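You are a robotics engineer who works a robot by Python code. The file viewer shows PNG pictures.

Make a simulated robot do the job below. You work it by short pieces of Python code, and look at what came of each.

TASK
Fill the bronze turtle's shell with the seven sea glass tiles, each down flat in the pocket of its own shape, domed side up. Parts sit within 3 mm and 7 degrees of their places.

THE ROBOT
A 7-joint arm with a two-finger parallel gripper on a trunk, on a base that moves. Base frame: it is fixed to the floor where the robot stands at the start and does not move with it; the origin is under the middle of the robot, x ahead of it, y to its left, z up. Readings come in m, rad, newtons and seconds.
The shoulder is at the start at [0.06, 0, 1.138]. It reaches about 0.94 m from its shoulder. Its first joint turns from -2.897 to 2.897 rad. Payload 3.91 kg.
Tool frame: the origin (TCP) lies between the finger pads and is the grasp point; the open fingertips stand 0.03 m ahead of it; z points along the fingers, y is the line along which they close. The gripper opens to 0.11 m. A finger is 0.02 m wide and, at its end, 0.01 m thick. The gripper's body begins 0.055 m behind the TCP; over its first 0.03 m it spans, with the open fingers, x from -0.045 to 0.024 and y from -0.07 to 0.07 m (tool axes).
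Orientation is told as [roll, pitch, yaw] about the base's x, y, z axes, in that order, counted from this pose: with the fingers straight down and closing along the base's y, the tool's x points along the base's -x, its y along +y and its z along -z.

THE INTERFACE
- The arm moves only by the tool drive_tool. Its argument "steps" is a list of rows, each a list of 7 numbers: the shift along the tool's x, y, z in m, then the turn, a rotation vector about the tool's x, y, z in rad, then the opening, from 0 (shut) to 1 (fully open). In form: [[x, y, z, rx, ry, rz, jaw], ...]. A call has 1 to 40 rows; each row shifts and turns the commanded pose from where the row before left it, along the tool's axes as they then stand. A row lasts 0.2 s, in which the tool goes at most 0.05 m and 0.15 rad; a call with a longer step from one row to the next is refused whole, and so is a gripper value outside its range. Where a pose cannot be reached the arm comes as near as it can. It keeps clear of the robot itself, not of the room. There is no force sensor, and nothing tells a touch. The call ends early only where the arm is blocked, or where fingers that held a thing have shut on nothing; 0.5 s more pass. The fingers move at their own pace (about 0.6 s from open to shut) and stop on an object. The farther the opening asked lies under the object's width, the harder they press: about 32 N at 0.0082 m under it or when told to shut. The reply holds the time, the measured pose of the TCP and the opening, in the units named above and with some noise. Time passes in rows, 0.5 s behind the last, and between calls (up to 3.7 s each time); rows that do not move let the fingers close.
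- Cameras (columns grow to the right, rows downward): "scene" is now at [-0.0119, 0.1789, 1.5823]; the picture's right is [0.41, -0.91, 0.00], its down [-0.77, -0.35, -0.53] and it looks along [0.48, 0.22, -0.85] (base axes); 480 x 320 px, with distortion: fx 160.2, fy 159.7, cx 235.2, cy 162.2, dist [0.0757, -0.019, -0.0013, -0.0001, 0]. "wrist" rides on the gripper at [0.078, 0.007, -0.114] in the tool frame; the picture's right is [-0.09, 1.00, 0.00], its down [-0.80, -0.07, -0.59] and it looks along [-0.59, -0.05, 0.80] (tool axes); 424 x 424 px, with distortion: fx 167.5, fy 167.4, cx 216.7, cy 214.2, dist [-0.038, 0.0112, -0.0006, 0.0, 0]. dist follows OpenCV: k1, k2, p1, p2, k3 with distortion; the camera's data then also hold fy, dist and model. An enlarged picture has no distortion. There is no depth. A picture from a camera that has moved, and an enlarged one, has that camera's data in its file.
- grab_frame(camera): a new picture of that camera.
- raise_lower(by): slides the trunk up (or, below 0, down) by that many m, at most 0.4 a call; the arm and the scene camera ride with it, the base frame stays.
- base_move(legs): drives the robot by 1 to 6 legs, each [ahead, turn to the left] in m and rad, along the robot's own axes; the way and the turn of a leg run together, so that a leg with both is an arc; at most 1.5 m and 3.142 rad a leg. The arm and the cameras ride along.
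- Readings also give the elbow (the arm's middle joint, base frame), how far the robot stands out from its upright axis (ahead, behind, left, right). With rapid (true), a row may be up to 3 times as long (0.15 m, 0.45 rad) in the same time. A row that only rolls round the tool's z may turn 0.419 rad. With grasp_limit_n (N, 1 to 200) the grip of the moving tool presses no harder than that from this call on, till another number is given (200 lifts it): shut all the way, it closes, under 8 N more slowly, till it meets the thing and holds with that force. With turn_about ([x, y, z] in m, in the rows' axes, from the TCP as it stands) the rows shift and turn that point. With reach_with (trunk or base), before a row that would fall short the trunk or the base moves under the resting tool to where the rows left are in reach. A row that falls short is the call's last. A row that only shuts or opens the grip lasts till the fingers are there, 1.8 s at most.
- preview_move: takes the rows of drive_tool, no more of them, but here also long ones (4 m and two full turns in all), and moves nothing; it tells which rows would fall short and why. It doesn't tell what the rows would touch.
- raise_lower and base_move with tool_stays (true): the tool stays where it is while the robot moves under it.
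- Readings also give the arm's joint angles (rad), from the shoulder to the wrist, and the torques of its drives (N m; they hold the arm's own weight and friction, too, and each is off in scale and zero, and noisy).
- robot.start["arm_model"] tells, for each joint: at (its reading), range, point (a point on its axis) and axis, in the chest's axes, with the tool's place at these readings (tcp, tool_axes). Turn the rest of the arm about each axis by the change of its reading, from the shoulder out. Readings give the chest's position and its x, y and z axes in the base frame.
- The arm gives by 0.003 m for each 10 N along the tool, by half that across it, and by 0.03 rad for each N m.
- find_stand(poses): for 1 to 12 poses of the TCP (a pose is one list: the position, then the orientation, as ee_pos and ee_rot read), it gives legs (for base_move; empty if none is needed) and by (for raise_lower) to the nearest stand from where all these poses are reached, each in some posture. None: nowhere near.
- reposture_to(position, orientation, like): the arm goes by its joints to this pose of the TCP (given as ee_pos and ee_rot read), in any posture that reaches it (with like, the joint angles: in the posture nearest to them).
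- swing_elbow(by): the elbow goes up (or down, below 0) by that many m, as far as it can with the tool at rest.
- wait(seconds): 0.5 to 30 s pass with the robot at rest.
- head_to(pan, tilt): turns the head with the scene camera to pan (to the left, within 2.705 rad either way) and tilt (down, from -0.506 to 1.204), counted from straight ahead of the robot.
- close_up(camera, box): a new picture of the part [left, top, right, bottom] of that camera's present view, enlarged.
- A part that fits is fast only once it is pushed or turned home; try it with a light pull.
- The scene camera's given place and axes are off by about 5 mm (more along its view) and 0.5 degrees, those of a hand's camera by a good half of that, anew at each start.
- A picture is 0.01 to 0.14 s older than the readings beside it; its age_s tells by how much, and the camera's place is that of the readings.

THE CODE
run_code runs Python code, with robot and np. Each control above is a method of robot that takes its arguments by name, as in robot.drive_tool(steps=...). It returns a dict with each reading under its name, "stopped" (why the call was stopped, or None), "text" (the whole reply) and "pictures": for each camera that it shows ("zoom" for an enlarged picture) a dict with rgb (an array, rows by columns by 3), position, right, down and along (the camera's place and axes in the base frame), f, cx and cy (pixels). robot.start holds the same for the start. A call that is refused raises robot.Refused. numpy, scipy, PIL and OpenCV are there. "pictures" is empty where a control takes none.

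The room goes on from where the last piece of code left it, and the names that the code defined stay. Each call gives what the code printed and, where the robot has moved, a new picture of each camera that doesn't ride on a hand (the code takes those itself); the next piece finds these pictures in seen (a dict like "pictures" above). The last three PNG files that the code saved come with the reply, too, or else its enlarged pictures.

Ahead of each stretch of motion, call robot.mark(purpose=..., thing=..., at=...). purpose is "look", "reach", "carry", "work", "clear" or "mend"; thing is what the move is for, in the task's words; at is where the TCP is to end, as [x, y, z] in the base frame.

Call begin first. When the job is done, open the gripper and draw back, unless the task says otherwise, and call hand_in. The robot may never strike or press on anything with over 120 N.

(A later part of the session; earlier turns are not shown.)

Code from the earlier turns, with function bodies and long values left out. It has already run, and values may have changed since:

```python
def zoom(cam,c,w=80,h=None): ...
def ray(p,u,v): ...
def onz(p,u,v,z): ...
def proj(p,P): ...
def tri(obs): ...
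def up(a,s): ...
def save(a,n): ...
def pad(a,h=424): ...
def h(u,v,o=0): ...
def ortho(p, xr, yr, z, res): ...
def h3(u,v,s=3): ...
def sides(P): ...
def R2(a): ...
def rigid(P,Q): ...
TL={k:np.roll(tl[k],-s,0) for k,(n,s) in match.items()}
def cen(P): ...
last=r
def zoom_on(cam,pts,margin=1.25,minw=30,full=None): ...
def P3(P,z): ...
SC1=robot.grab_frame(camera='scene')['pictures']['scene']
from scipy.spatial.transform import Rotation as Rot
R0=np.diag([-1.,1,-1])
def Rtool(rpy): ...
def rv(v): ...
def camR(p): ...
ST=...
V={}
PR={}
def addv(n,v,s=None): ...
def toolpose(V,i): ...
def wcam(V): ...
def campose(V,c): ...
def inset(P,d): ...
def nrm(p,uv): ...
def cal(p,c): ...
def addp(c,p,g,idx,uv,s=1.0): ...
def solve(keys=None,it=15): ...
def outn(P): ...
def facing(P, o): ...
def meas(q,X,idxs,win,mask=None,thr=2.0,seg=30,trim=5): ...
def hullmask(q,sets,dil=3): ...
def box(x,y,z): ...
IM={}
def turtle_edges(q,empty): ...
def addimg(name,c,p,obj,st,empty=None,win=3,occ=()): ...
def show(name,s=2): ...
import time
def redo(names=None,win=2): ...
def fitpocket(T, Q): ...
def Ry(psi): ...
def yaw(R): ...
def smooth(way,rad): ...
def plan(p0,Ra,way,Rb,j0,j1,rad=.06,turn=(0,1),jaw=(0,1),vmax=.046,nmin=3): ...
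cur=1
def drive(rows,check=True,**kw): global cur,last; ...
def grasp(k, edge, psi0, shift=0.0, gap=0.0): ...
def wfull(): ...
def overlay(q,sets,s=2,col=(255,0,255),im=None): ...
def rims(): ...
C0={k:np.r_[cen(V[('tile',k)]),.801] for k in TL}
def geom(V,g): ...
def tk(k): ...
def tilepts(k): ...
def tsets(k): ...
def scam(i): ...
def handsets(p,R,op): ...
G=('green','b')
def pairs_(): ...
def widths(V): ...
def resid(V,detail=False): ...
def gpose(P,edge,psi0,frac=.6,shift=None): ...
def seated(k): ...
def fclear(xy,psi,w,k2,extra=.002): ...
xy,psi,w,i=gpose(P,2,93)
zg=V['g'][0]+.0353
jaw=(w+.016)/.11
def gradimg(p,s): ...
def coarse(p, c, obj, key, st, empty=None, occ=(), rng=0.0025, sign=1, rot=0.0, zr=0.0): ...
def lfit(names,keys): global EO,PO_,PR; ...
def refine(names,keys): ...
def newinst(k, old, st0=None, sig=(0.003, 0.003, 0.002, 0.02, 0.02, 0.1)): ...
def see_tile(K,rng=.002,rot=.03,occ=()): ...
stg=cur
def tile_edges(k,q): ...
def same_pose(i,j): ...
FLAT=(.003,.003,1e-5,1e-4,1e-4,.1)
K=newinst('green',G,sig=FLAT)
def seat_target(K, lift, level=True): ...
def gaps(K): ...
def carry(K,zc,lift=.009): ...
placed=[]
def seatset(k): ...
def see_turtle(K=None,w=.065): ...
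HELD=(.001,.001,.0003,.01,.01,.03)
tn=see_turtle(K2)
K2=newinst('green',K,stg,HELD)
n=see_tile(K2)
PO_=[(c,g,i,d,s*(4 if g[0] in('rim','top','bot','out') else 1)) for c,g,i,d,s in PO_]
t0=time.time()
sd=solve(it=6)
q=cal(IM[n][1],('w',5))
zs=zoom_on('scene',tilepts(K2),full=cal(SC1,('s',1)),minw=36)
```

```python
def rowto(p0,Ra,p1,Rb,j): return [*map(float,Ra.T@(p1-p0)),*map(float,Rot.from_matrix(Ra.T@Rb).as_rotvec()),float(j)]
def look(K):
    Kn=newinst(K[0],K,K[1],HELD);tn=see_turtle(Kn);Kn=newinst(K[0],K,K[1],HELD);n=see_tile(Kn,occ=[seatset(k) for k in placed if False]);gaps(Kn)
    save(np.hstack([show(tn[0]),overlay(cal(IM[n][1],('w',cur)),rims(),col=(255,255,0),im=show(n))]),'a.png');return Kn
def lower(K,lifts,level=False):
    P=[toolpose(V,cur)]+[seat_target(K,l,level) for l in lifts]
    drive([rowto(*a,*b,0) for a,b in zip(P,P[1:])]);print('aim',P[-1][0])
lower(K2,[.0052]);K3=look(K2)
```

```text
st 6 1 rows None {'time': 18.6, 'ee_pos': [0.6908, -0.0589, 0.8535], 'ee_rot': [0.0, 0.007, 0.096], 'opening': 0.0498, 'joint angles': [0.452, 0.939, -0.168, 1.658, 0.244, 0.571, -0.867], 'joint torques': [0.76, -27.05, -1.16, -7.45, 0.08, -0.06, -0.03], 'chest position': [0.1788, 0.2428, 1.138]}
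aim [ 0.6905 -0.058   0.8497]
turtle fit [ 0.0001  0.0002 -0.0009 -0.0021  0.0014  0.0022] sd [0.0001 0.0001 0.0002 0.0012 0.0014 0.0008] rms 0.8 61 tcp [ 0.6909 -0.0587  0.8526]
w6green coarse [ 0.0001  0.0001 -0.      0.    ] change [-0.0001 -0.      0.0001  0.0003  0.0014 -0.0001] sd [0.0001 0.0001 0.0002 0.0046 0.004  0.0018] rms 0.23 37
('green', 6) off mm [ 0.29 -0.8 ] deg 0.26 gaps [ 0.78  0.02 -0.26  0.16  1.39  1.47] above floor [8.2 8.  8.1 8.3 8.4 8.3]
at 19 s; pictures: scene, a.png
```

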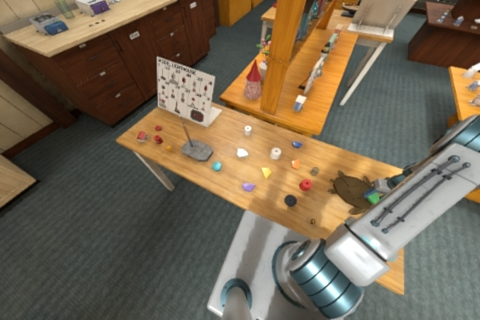

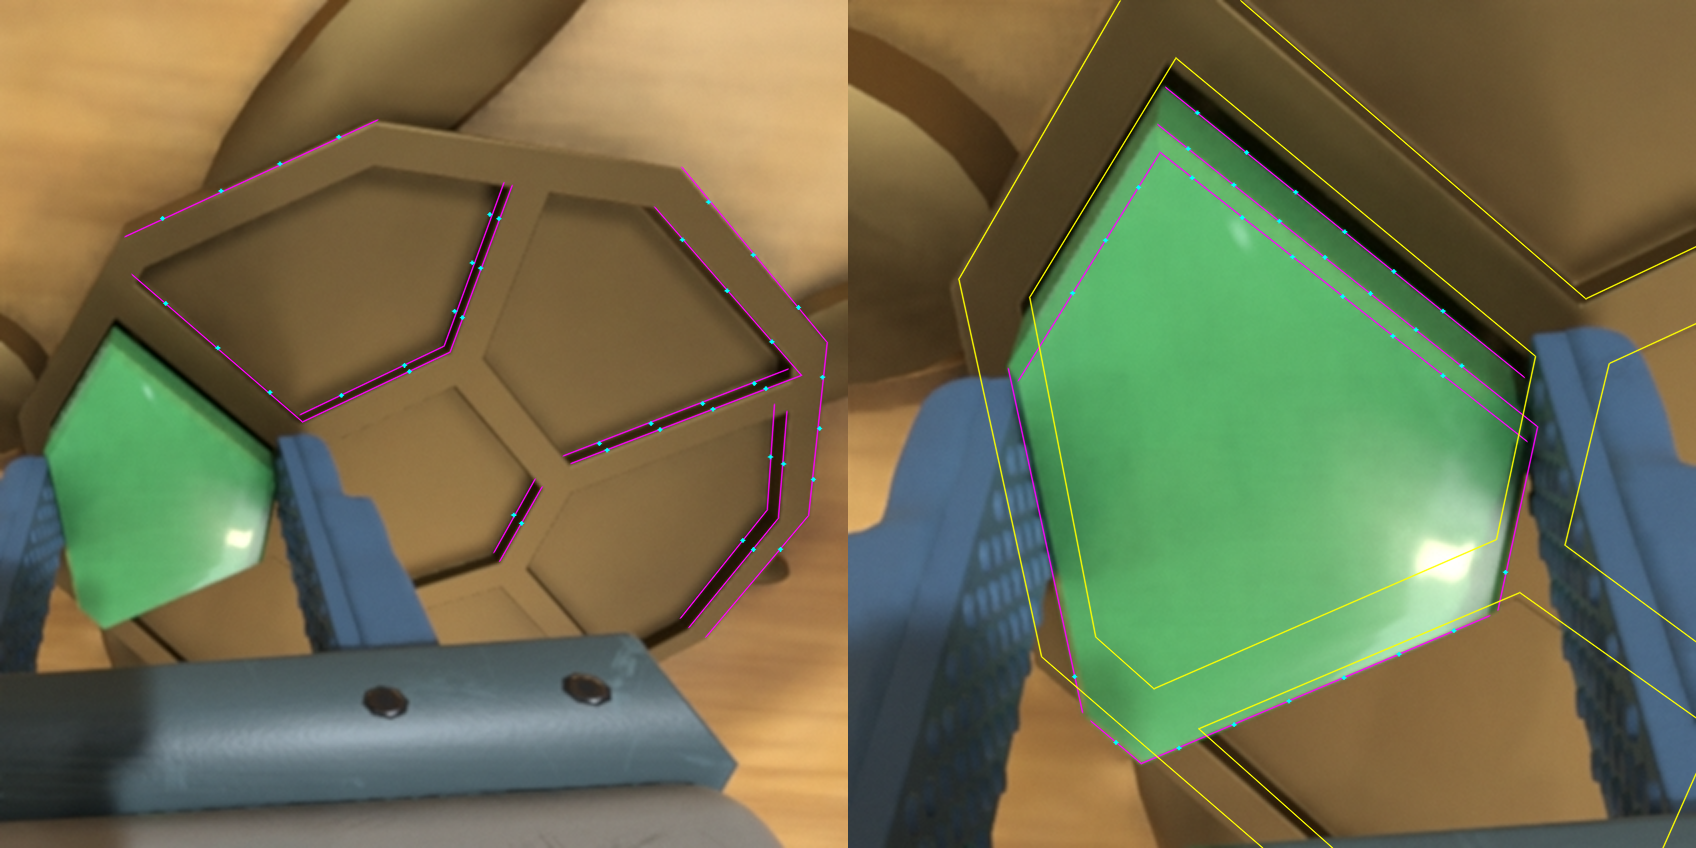

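```python
AM=robot.start['arm_model']
def fk(r):
    p=np.array(AM['tcp']);R=np.array(AM['tool_axes']).T
    for i in range(6,-1,-1):
        M=rv(np.array(AM['axis'][i])*(r['joint angles'][i]-AM['at'][i]));c=np.array(AM['point'][i]);p=M@(p-c)+c;R=M@R
    C=np.array(r['chest axes']).T;return C@p+r['chest position'],C@R
for i in range(2,7): p,R=fk(ST[i]['r']);print(i,'fk',p,Rot.from_matrix(R@R0).as_euler('xyz'),'read',ST[i]['p'],'fit',toolpose(V,i)[0],Rot.from_matrix(toolpose(V,i)[1]@R0).as_euler('xyz'))
a=IM['w6green'][1];b=zoom_on('wrist',tilepts(K3),full=wfull());print([(x['f'],x['cx'],x['cy'],x['position']) for x in (IM['w5green'][1],a,b)])
save(np.hstack([overlay(cal(x,('w',6)),rims()) for x in (a,b)]),'a.png')
zs2=zoom_on('scene',tilepts(K2),full=cal(SC1,('s',1)),minw=36);save(overlay(cal(zs2,('s',1)),rims()+tsets(K3),3),'b.png')
```

```text
2 fk [ 0.4769 -0.0641  0.864 ] [ 0.0025 -0.0027  1.629 ] read [ 0.4771 -0.0646  0.8644] fit [ 0.4768 -0.0643  0.8639] [ 0.0031 -0.0044  1.6288]
3 fk [ 0.4159 -0.0764  0.8342] [-0.0013  0.0012  1.8689] read [ 0.416  -0.0766  0.8343] fit [ 0.4164 -0.0771  0.835 ] [-0.0027  0.0029  1.8681]
4 fk [ 0.4164 -0.0774  0.8344] [-0.0017  0.0032  1.8687] read [ 0.4161 -0.0767  0.8339] fit [ 0.4161 -0.0768  0.8348] [-0.0028  0.0031  1.868 ]
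5 fk [ 0.6898 -0.0571  0.853 ] [0.0008 0.0077 0.0878] read [ 0.689  -0.0582  0.8527] fit [ 0.6902 -0.0572  0.8527] [0.0003 0.0061 0.0873]
6 fk [ 0.6904 -0.0574  0.8516] [0.0004 0.0076 0.0965] read [ 0.6908 -0.0589  0.8535] fit [ 0.6909 -0.0587  0.8526] [-0.0019  0.0086  0.0981]
[(800.1, 223.3, 329.7, array([ 0.6135, -0.0577,  0.9683])), (798.5, 223.3, 329.5, array([ 0.6131, -0.0579,  0.9651])), (798.5, 223.3, 329.5, array([ 0.6131, -0.0579,  0.9651]))]
at 19 s; pictures: a.png, b.png
```

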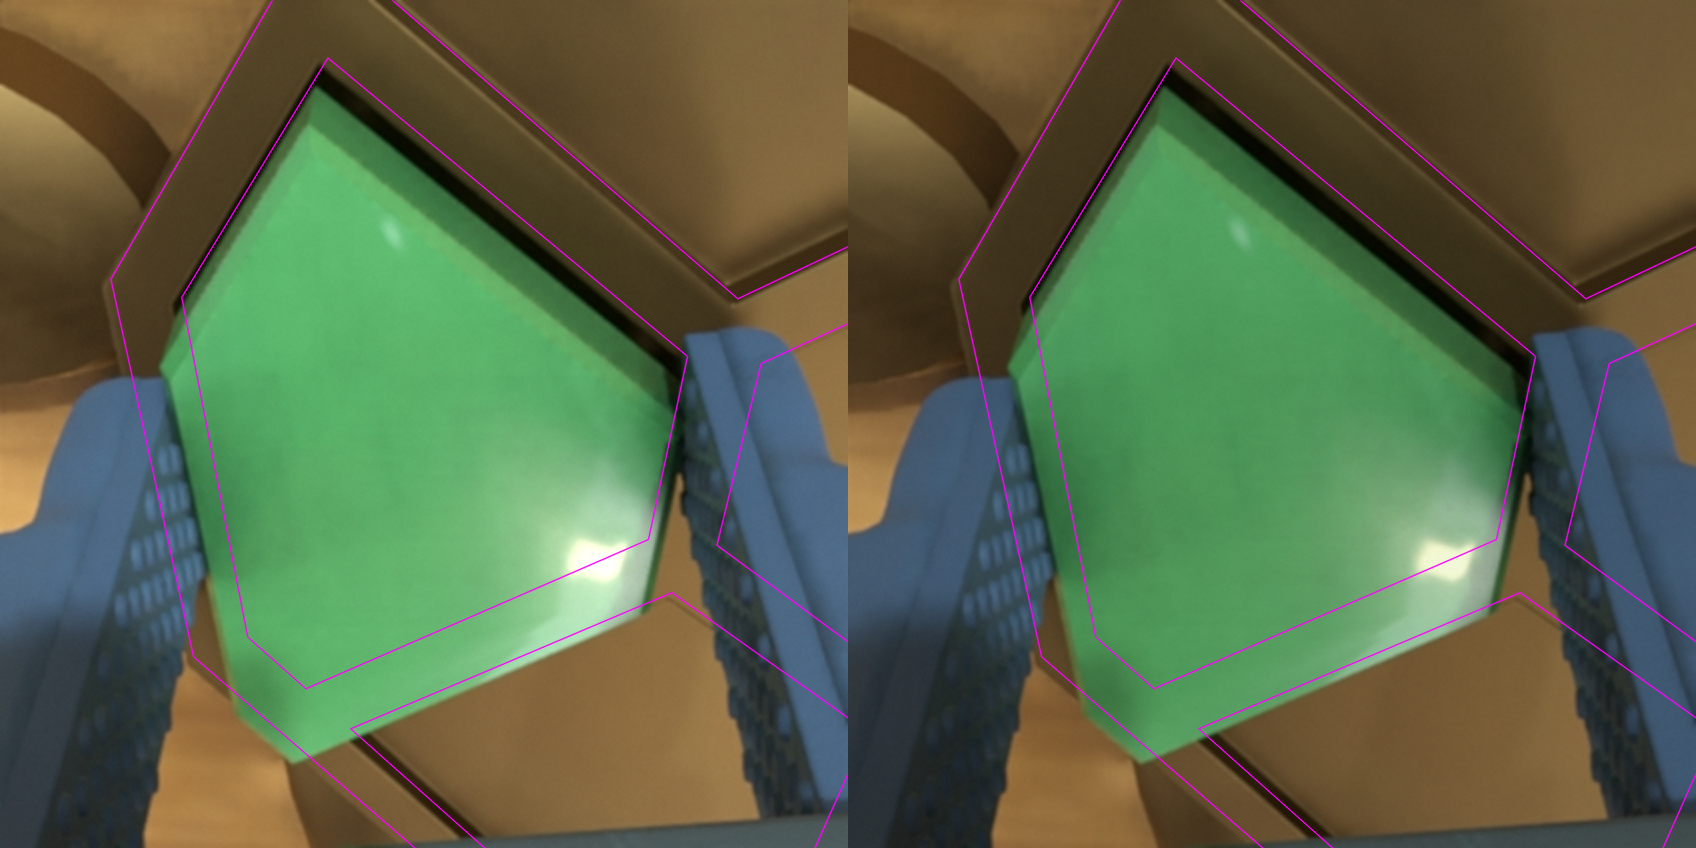

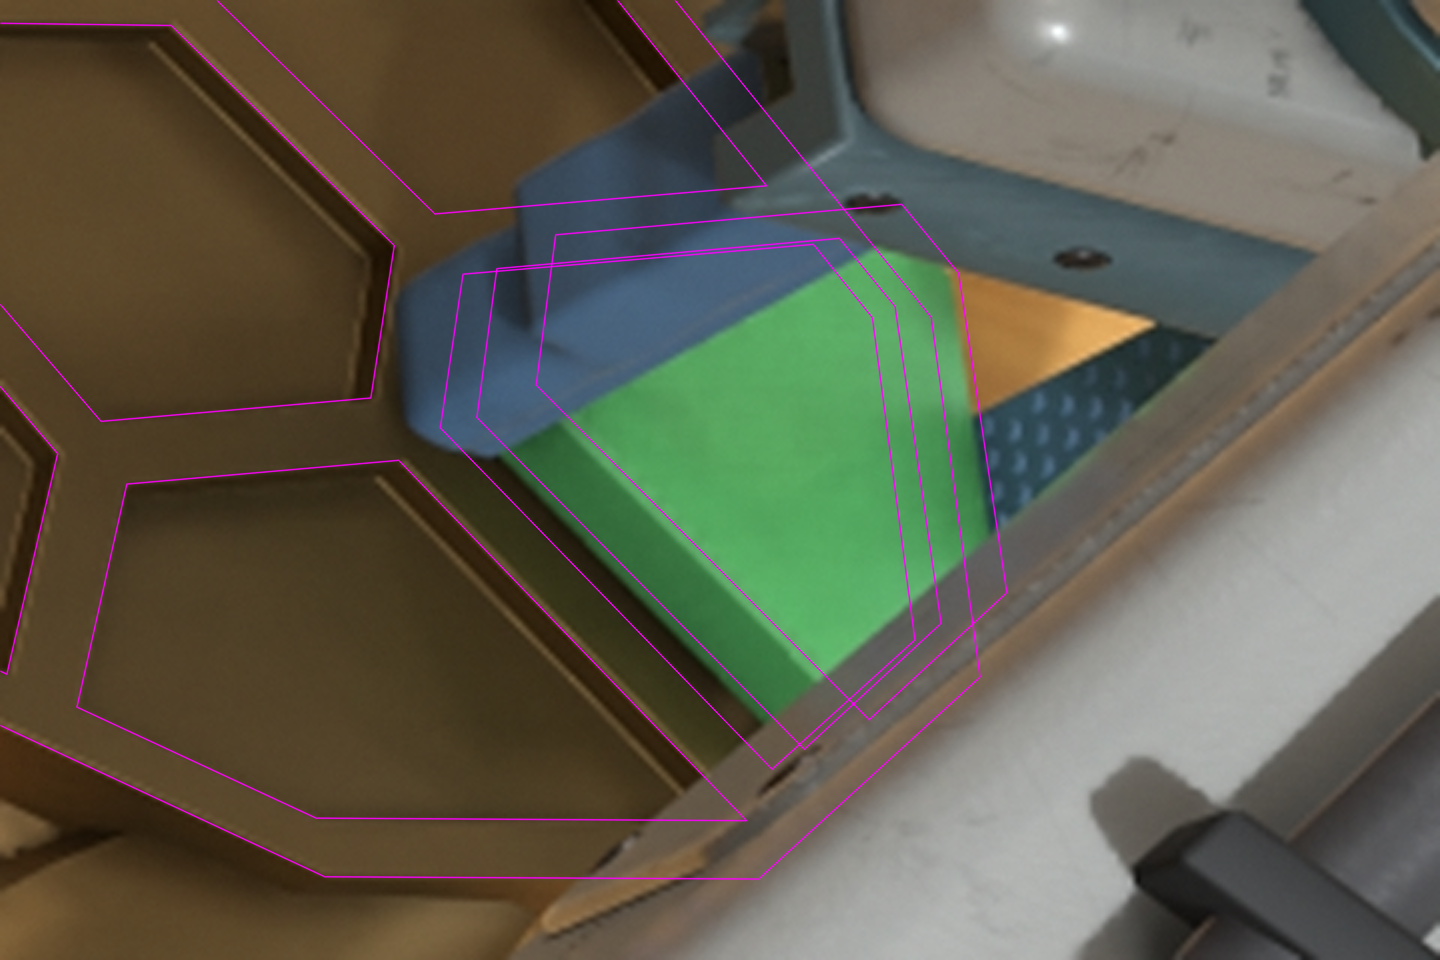

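```python
def use_fk(i):
    p,R=fk(ST[i]['r']);d=np.r_[.85*(p-ST[i]['p']),.5*Rot.from_matrix(R@ST[i]['R'].T).as_rotvec()];addv(('t',i),d,[.0006]*3+[.0015]*3)
for i in range(2,6): v=V[('t',i)].copy();use_fk(i);V[('t',i)]=v
drive0=drive
def drive(rows,check=True,**kw):
    r=drive0(rows,check,**kw);use_fk(cur);ST[cur]['rows']=rows;print('   fk',fk(r)[0]);return r
TARGET=[None]
def turtle_edges(q,empty):
    E=[];sc=q['f']/np.linalg.norm(q['position']-[.69,0,.814])
    for k in empty:
        f=facing(geom(V,('rim',k)),q['position']);ix=np.arange(len(f));E.append((('rim',k),ix[(f<-.12)|((f>0)&(sc>1500))]));E.append((('flo',k),ix[f<-.3]))
    f=facing(geom(V,('out',)),q['position']);ix=np.arange(len(f));E.append((('out',),ix[(f>.1)|(f<.0)]))
    return E
def look(K):
    Kn=newinst(K[0],K,K[1],HELD);tn=see_turtle(Kn);Kn=newinst(K[0],K,K[1],HELD);n=see_tile(Kn)
    z=IM[n][1];occ=[seatset(k) for k in placed]+[tilepts(Kn)];em=[k for k in TL if k not in placed]
    addimg(n+'t',('w',cur),z,'turtle',cur,em,occ=occ);o=refine(tn+[n+'t'],[('t',cur)]);print('turtle rms',round(o[1],2),o[2],'tcp',toolpose(V,cur)[0],Rot.from_matrix(toolpose(V,cur)[1]@R0).as_euler('xyz'))
    Kn=newinst(K[0],K,K[1],HELD);key=('pose',)+Kn;coarse(z,('w',cur),Kn,key,cur,rng=.0014,rot=.03);o=refine([n],[key]);print('slip',V[key]-PR[key][0],round(o[1],2));gaps(Kn)
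    save(np.hstack([show(tn[0]),overlay(cal(z,('w',cur)),rims(),col=(255,255,0),im=show(n))]),'a.png');return Kn
use_fk(6);K3=look(K2)
save(overlay(cal(zs2,('s',1)),rims()+tsets(K3),3),'b.png')
```

```text
turtle fit [-0.0001  0.001  -0.002  -0.0005  0.0001 -0.0004] sd [0.0001 0.0001 0.0002 0.0012 0.0014 0.0007] rms 0.65 87 tcp [ 0.6907 -0.0579  0.8515]
w6green coarse [ 0.0001  0.0001 -0.      0.    ] change [-0.0001 -0.      0.0001 -0.      0.0016  0.0001] sd [0.0001 0.0001 0.0002 0.0046 0.004  0.0018] rms 0.24 37
turtle rms 0.65 98 tcp [ 0.6907 -0.0579  0.8514] [-0.0004  0.0071  0.0953]
slip [-0.0001 -0.      0.0001 -0.      0.0016  0.0001] 0.24
('green', 6) off mm [0.14 0.07] deg 0.11 gaps [0.57 0.75 0.67 0.88 0.76 0.64] above floor [7.  6.9 6.9 7.1 7.2 7.1]
at 19 s; pictures: a.png, b.png
```

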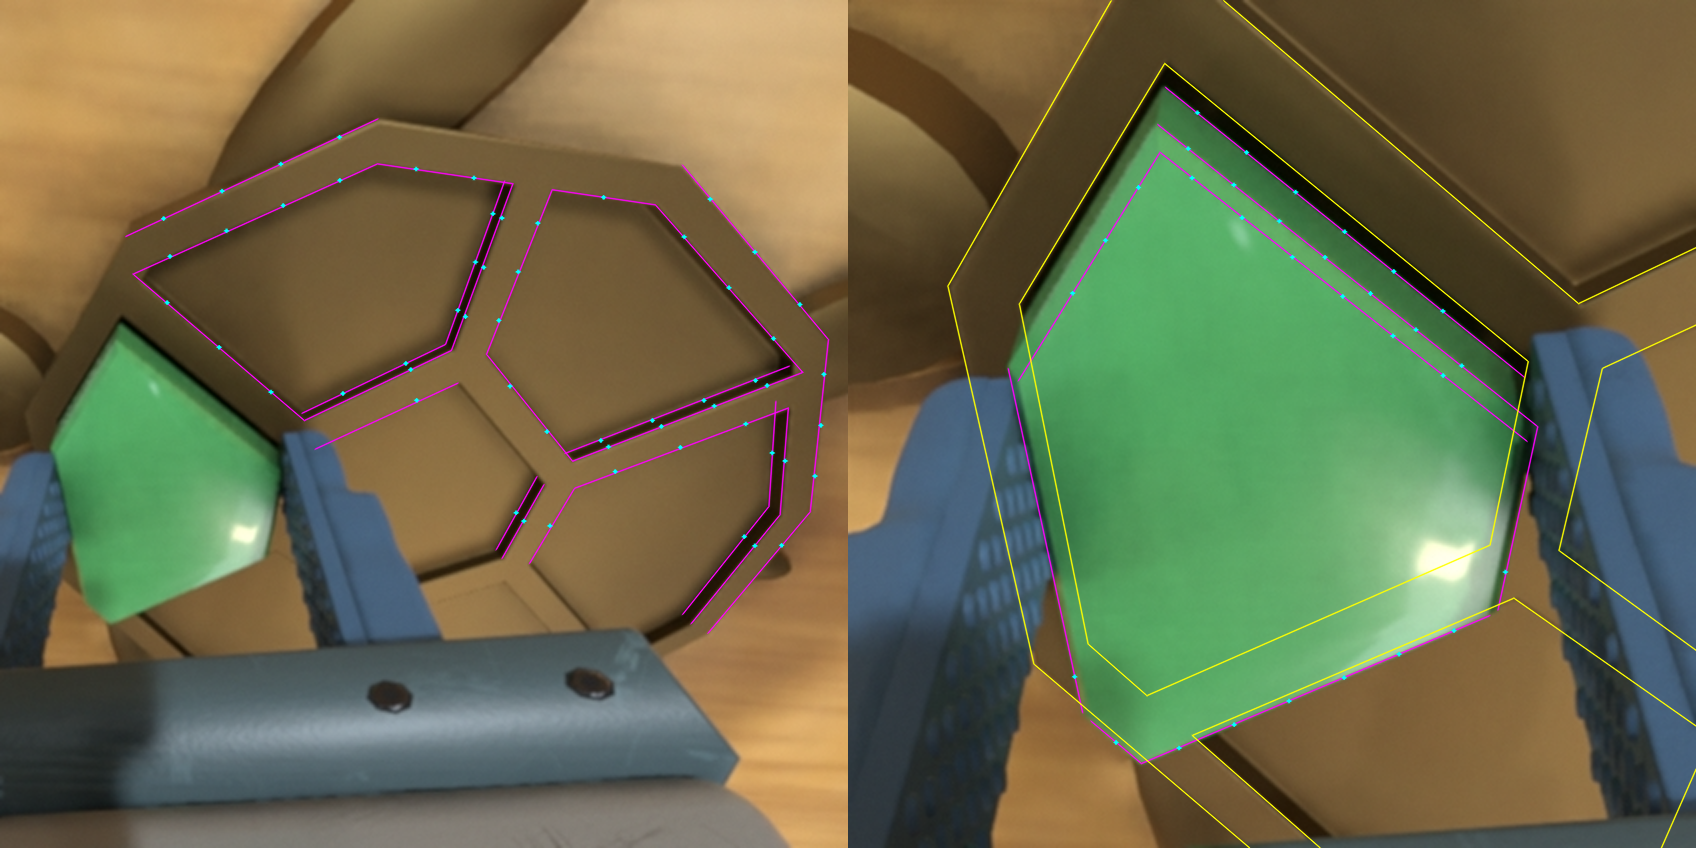

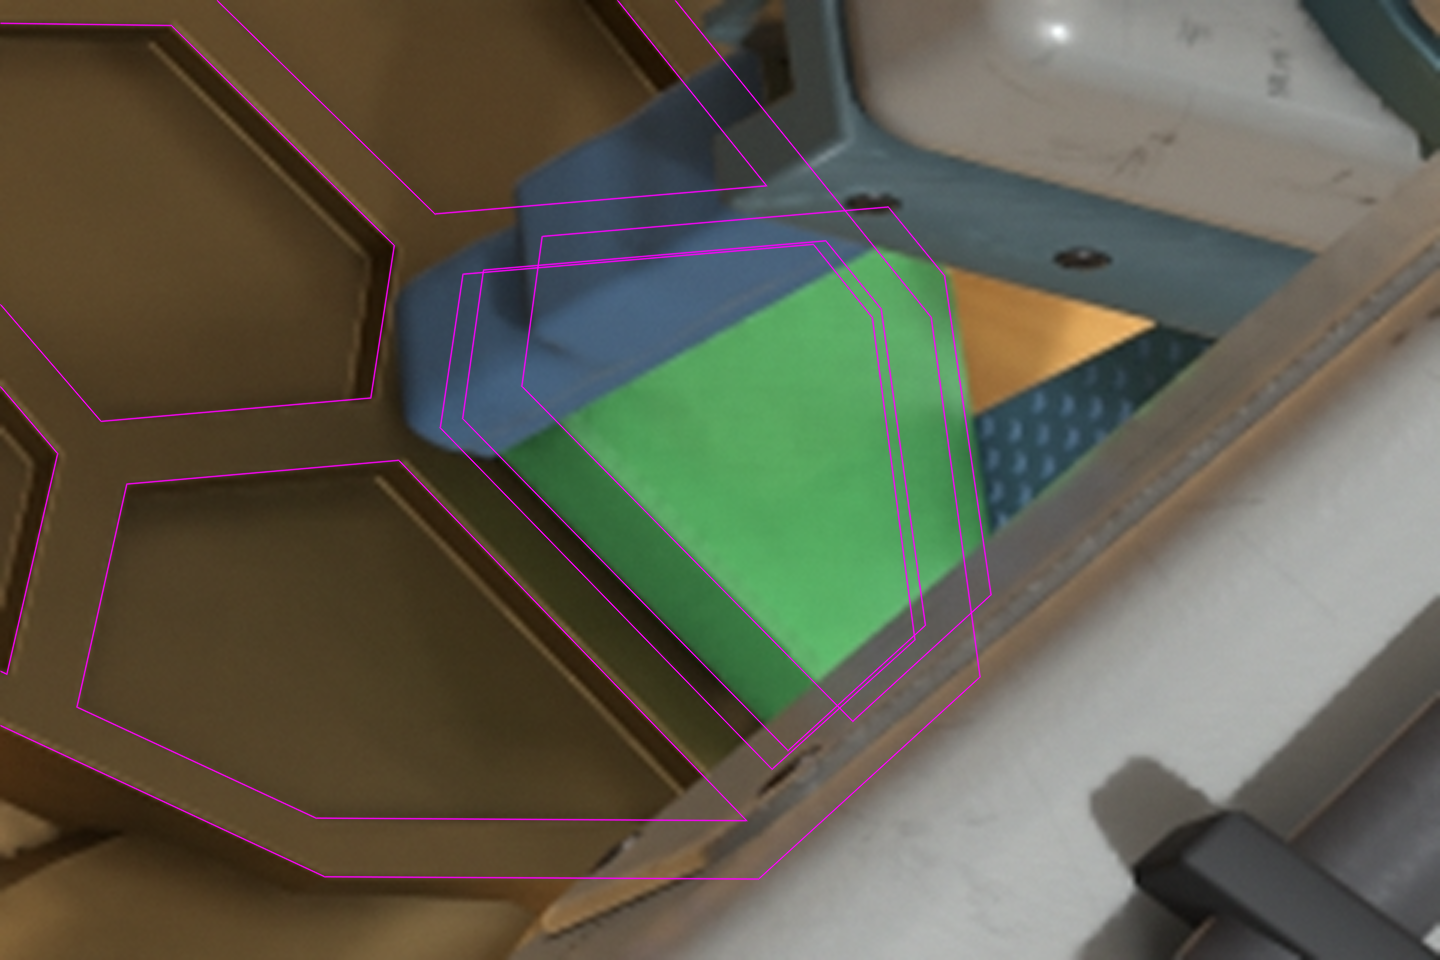

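```python
lower(K3,[.0045,.002,0]);K4=look(K3)
```

```text
st 7 3 rows None {'time': 19.4, 'ee_pos': [0.6908, -0.0568, 0.8459], 'ee_rot': [0.001, 0.006, 0.096], 'opening': 0.0498, 'joint angles': [0.456, 0.951, -0.164, 1.653, 0.246, 0.562, -0.869], 'joint torques': [1.1, -24.7, -1.57, -6.2, -0.05, -0.2, -0.09], 'chest position': [0.1788, 0.2429, 1.1381]}
   fk [ 0.6909 -0.058   0.8462]
aim [ 0.6906 -0.0579  0.8444]
turtle fit [ 0.0002 -0.0011 -0.0003 -0.0017 -0.0004  0.    ] sd [0.0001 0.0001 0.0002 0.0012 0.0014 0.0007] rms 0.66 82 tcp [ 0.691  -0.0579  0.8456]
w7green coarse [ 0.0001 -0.0002 -0.      0.    ] change [ 0.0004 -0.0002 -0.0004 -0.01   -0.0118  0.0002] sd [0.0002 0.0001 0.0002 0.0051 0.0045 0.002 ] rms 0.95 37
turtle rms 0.64 90 tcp [ 0.691  -0.0578  0.8456] [-0.0008  0.0054  0.0959]
slip [ 0.0004 -0.0002 -0.0004 -0.01   -0.0118  0.0002] 0.95
('green', 7) off mm [ 0.93 -0.09] deg 0.15 gaps [-0.07  0.14  0.43  1.16  1.45  0.7 ] above floor [0.7 1.2 1.2 0.8 0.5 0.5]
at 19 s; pictures: scene, a.png
```

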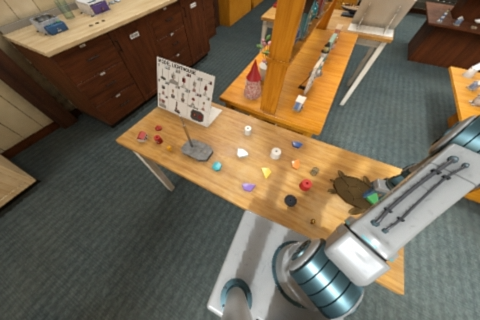

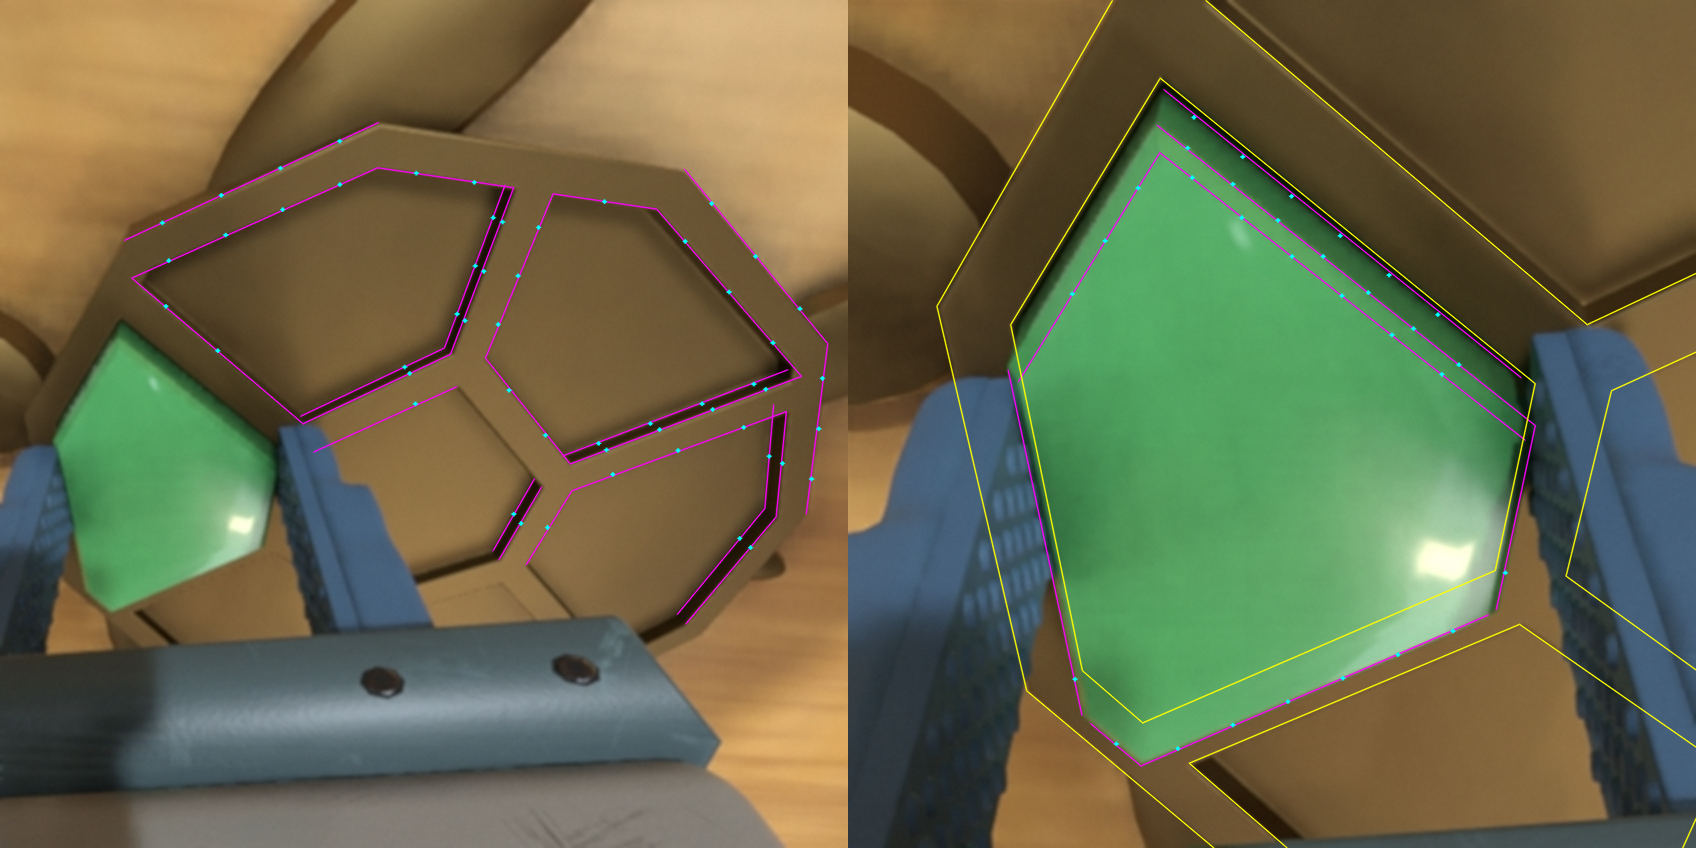

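```python
te0=tile_edges
def tile_edges(k,q):
    E=te0(k,q);B=geom(V,('bot',)+tk(k))
    if np.linalg.norm(B[:,:2].mean(0)-V['out'].mean(0))<.1 and B[:,2].min()<V['g'][2]: E[0]=(E[0][0],E[0][1][:0])
    return E
def release(K,by=.008):
    global HELD
    robot.mark(purpose="clear",thing=K[0]+" sea glass tile",at=[float(x) for x in toolpose(V,cur)[0]])
    drive([[0,0,0,0,0,0,(last['opening']+by)/.11]],check=False)
    sv=HELD;HELD=(.001,.001,.001,.02,.02,.03)
    try: Kn=look(K)
    finally: HELD=sv
    return Kn
K4=look(K3);K5=release(K4)
zs2=zoom_on('scene',tilepts(K2),full=cal(SC1,('s',1)),minw=36);save(overlay(cal(zs2,('s',1)),rims()+tsets(K5)[:1],3),'b.png')
```

```text
turtle fit [ 0.0002 -0.0011 -0.0003 -0.0018 -0.0003  0.0001] sd [0.0001 0.0001 0.0002 0.0012 0.0014 0.0007] rms 0.66 81 tcp [ 0.691  -0.0579  0.8456]
w7green coarse [ 0.0001  0.0001 -0.      0.    ] change [ 0.0001 -0.0001 -0.     -0.002  -0.0021 -0.0009] sd [0.0002 0.0001 0.0002 0.005  0.0047 0.002 ] rms 0.17 31
turtle rms 0.65 88 tcp [ 0.691  -0.0578  0.8455] [-0.0007  0.0057  0.0959]
slip [ 0.0001 -0.0001 -0.     -0.002  -0.0021 -0.0009] 0.17
('green', 7) off mm [0.55 0.06] deg 0.09 gaps [0.22 0.48 0.63 1.11 1.09 0.61] above floor [1.1 1.1 1.1 1.2 1.2 1.2]
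st 8 1 rows None {'time': 20.2, 'ee_pos': [0.6899, -0.0581, 0.8464], 'ee_rot': [0.0, 0.003, 0.098], 'opening': 0.0574, 'joint angles': [0.461, 0.949, -0.161, 1.658, 0.248, 0.555, -0.874], 'joint torques': [0.41, -24.34, -1.46, -5.7, 0.04, -0.18, -0.02], 'chest position': [0.1785, 0.243, 1.138]}
   fk [ 0.6896 -0.0587  0.8461]
turtle fit [ 0.0003 -0.0003 -0.0008 -0.0009 -0.0014 -0.002 ] sd [0.0001 0.0001 0.0002 0.0012 0.0014 0.0007] rms 0.66 80 tcp [ 0.6902 -0.0584  0.8456]
w8green coarse [ 0.0005  0.0005 -0.      0.    ] change [ 0.0008  0.0005 -0.0007 -0.0015 -0.0011  0.0002] sd [0.0002 0.0001 0.0003 0.0051 0.0056 0.0018] rms 0.24 37
turtle rms 0.65 91 tcp [ 0.6901 -0.0583  0.8456] [-0.0013  0.001   0.096 ]
slip [ 0.0008  0.0005 -0.0007 -0.0009 -0.0017  0.0004] 0.24
('green', 8) off mm [0.65 0.08] deg 0.12 gaps [0.12 0.44 0.63 1.16 1.14 0.57] above floor [0.5 0.7 0.6 0.4 0.3 0.4]
at 20 s; pictures: scene, a.png, b.png
```

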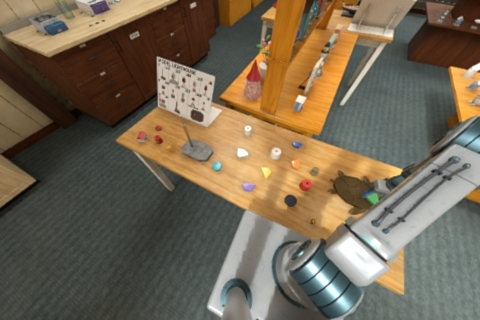

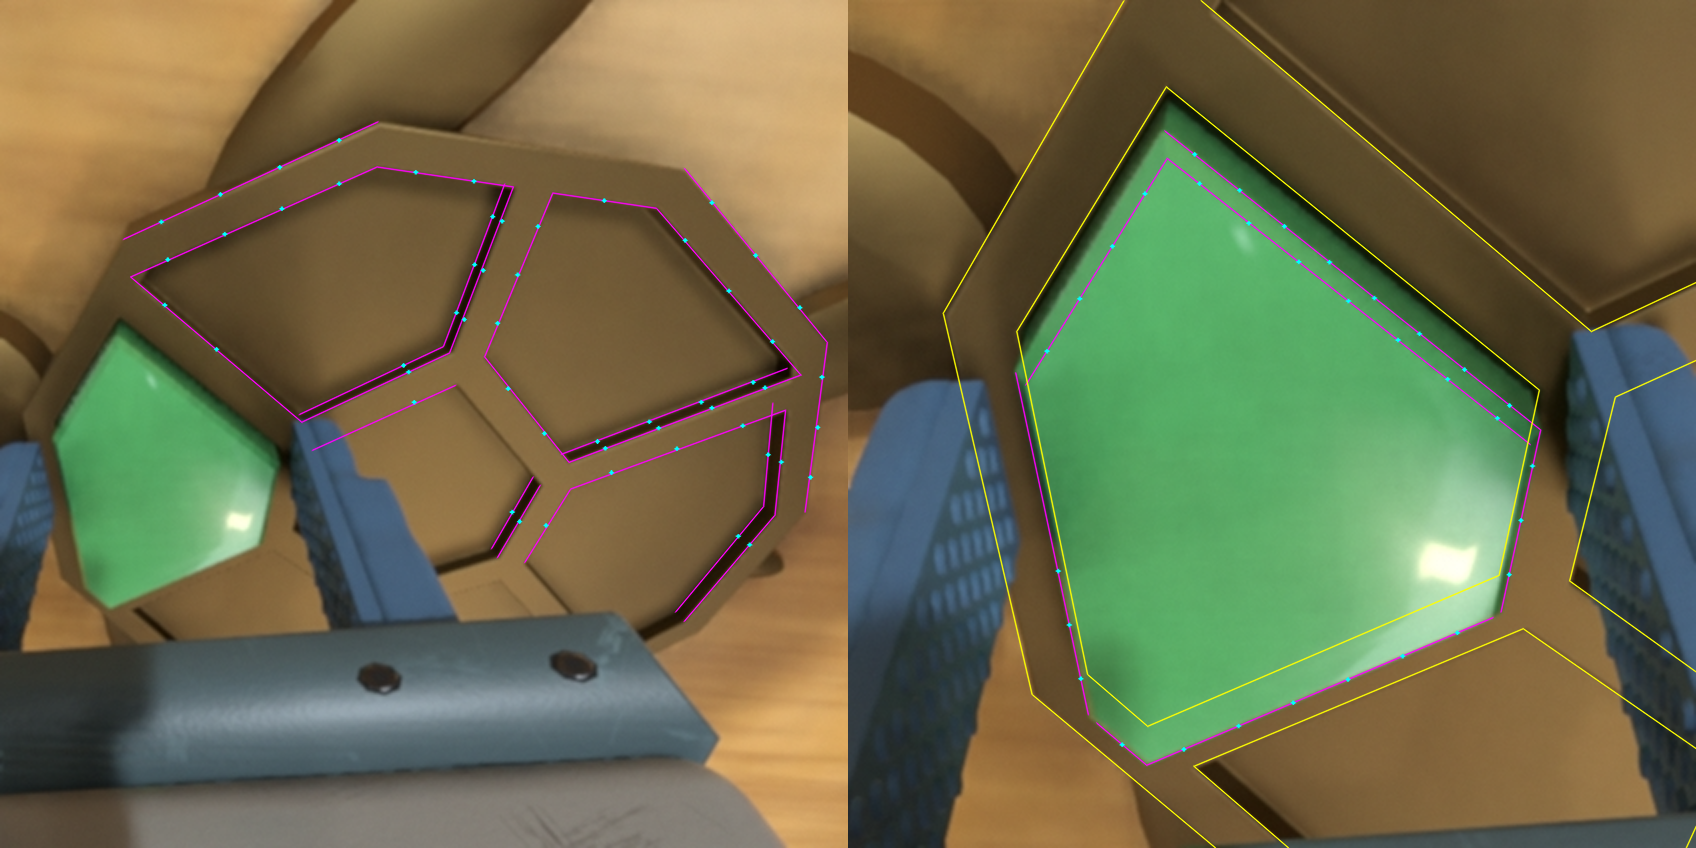

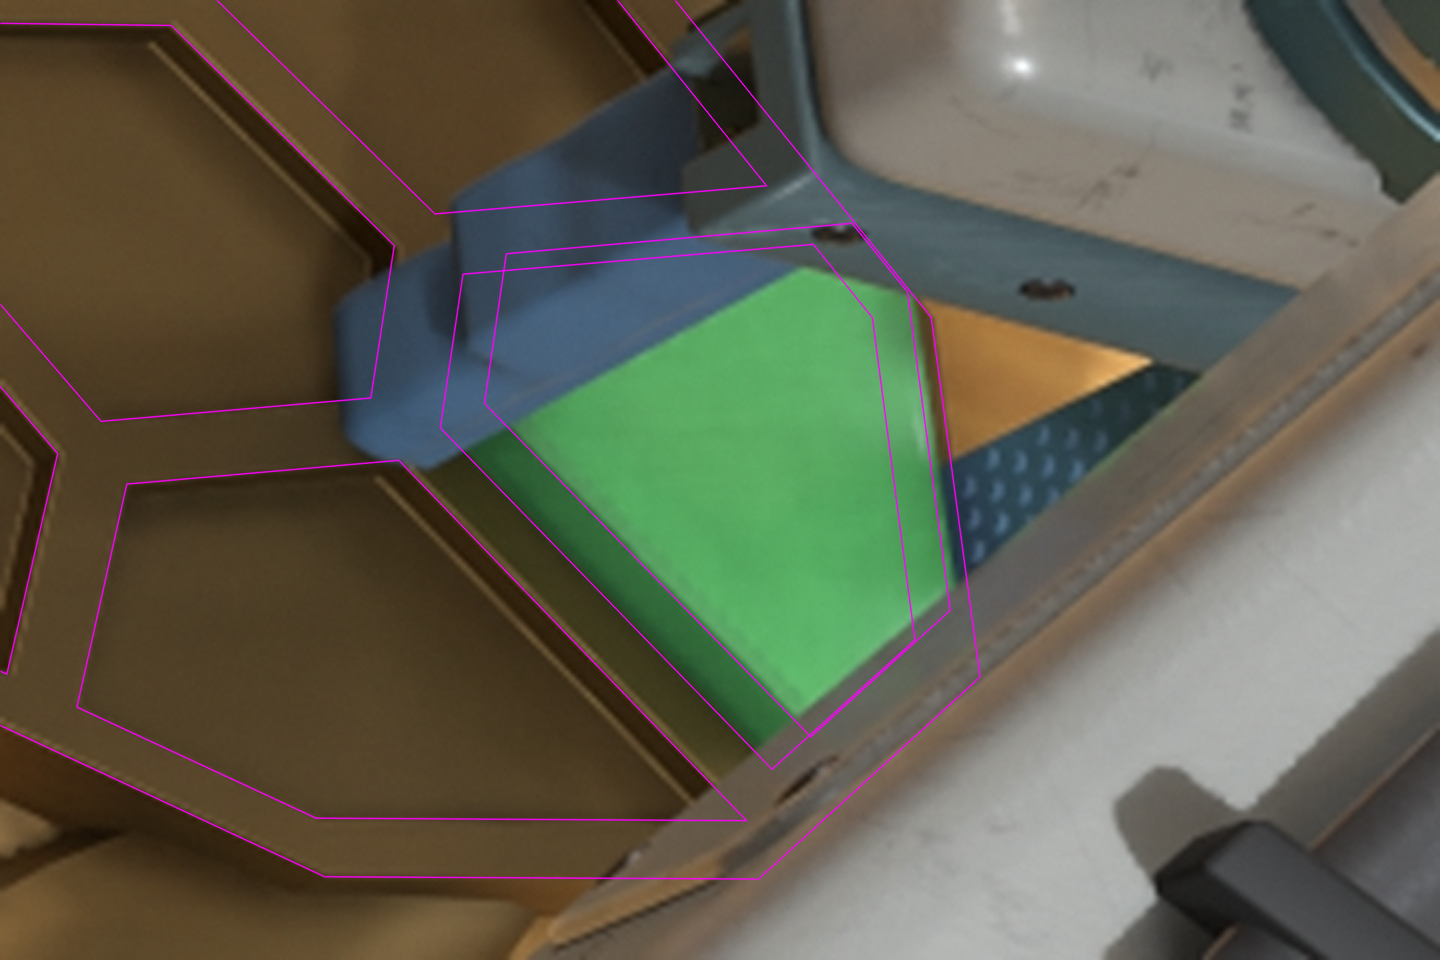

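```python
placed.append('green')
def gpose2(P,edge,psi0,off=.0055):
    i=gpose(P,edge,psi0)[3];v,c=i['vertex']/1000,i['cen']/1000
    return gpose(P,edge,psi0,shift=v+np.clip(.6*(c-v),-off,off))
GR={'orange':(2,14),'yellow':(1,39),'white':(0,-110),'purple':(4,-77),'blue':(3,87)}
for k,(e,p0) in GR.items():
    xy,psi,w,i=gpose2(seated(k),e,0);print(k,{k2:round(fclear(xy,psi,w,k2,.003),1) for k2 in TL if k2 not in(k,'teal') and fclear(xy,psi,w,k2,.003)<8})
ZG=.8367
def reach(k,zc=.915):
    global jaw
    xy,psi,w,i=gpose2(V[('tile',k)],*GR[k]);p0,Ra=toolpose(V,cur);j0=last['opening']/.11;jaw=(w+.016)/.11
    robot.mark(purpose="reach",thing=k+" sea glass tile",at=[*map(float,xy),ZG])
    drive(plan(p0,Ra,[[*p0[:2],zc],[*xy,zc],[*xy,.862]],Ry(psi),j0,jaw,rad=.045,turn=(.15,.92),jaw=(.3,.7)))
def find(k):
    K=newinst(k,k,sig=FLAT);n=see_tile(K,rng=.003,rot=.015)
    save(np.hstack([up(wfull()['rgb'],2),show(n)]),'a.png');return K
def scene_turtle(name='b.png'):
    z=zoom_on('scene',geom(V,('out',)),1.15,full=cal(SC1,('s',1)))
    save(overlay(cal(z,('s',1)),[geom(V,('out',))]+[P3(seated(k),V['g'][2]-V['g'][3]+V['g'][1]) for k in placed],3),name)
reach('orange');K=find('orange');scene_turtle()
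```

```text
orange {'green': 3.6}
yellow {'white': 2.5}
white {'purple': 3.5}
purple {'white': 3.5}
blue {}
st 9 15 rows None {'time': 23.6, 'ee_pos': [0.7535, 0.3088, 0.8589], 'ee_rot': [-0.004, 0.005, 0.249], 'opening': 0.0574, 'joint angles': [-0.278, 0.888, -0.183, 1.754, 0.278, 0.531, -0.344], 'joint torques': [0.23, -26.0, -0.9, -7.0, 0.15, -0.11, -0.01], 'chest position': [0.178, 0.2428, 1.1388]}
   fk [0.7525 0.3088 0.8602]
w9orange coarse [-0.0012  0.0016 -0.      0.    ] change [-0.0015  0.0015  0.      0.     -0.      0.0012] sd [0.     0.     0.     0.0001 0.0001 0.002 ] rms 1.03 49
at 24 s; pictures: scene, a.png, b.png
```

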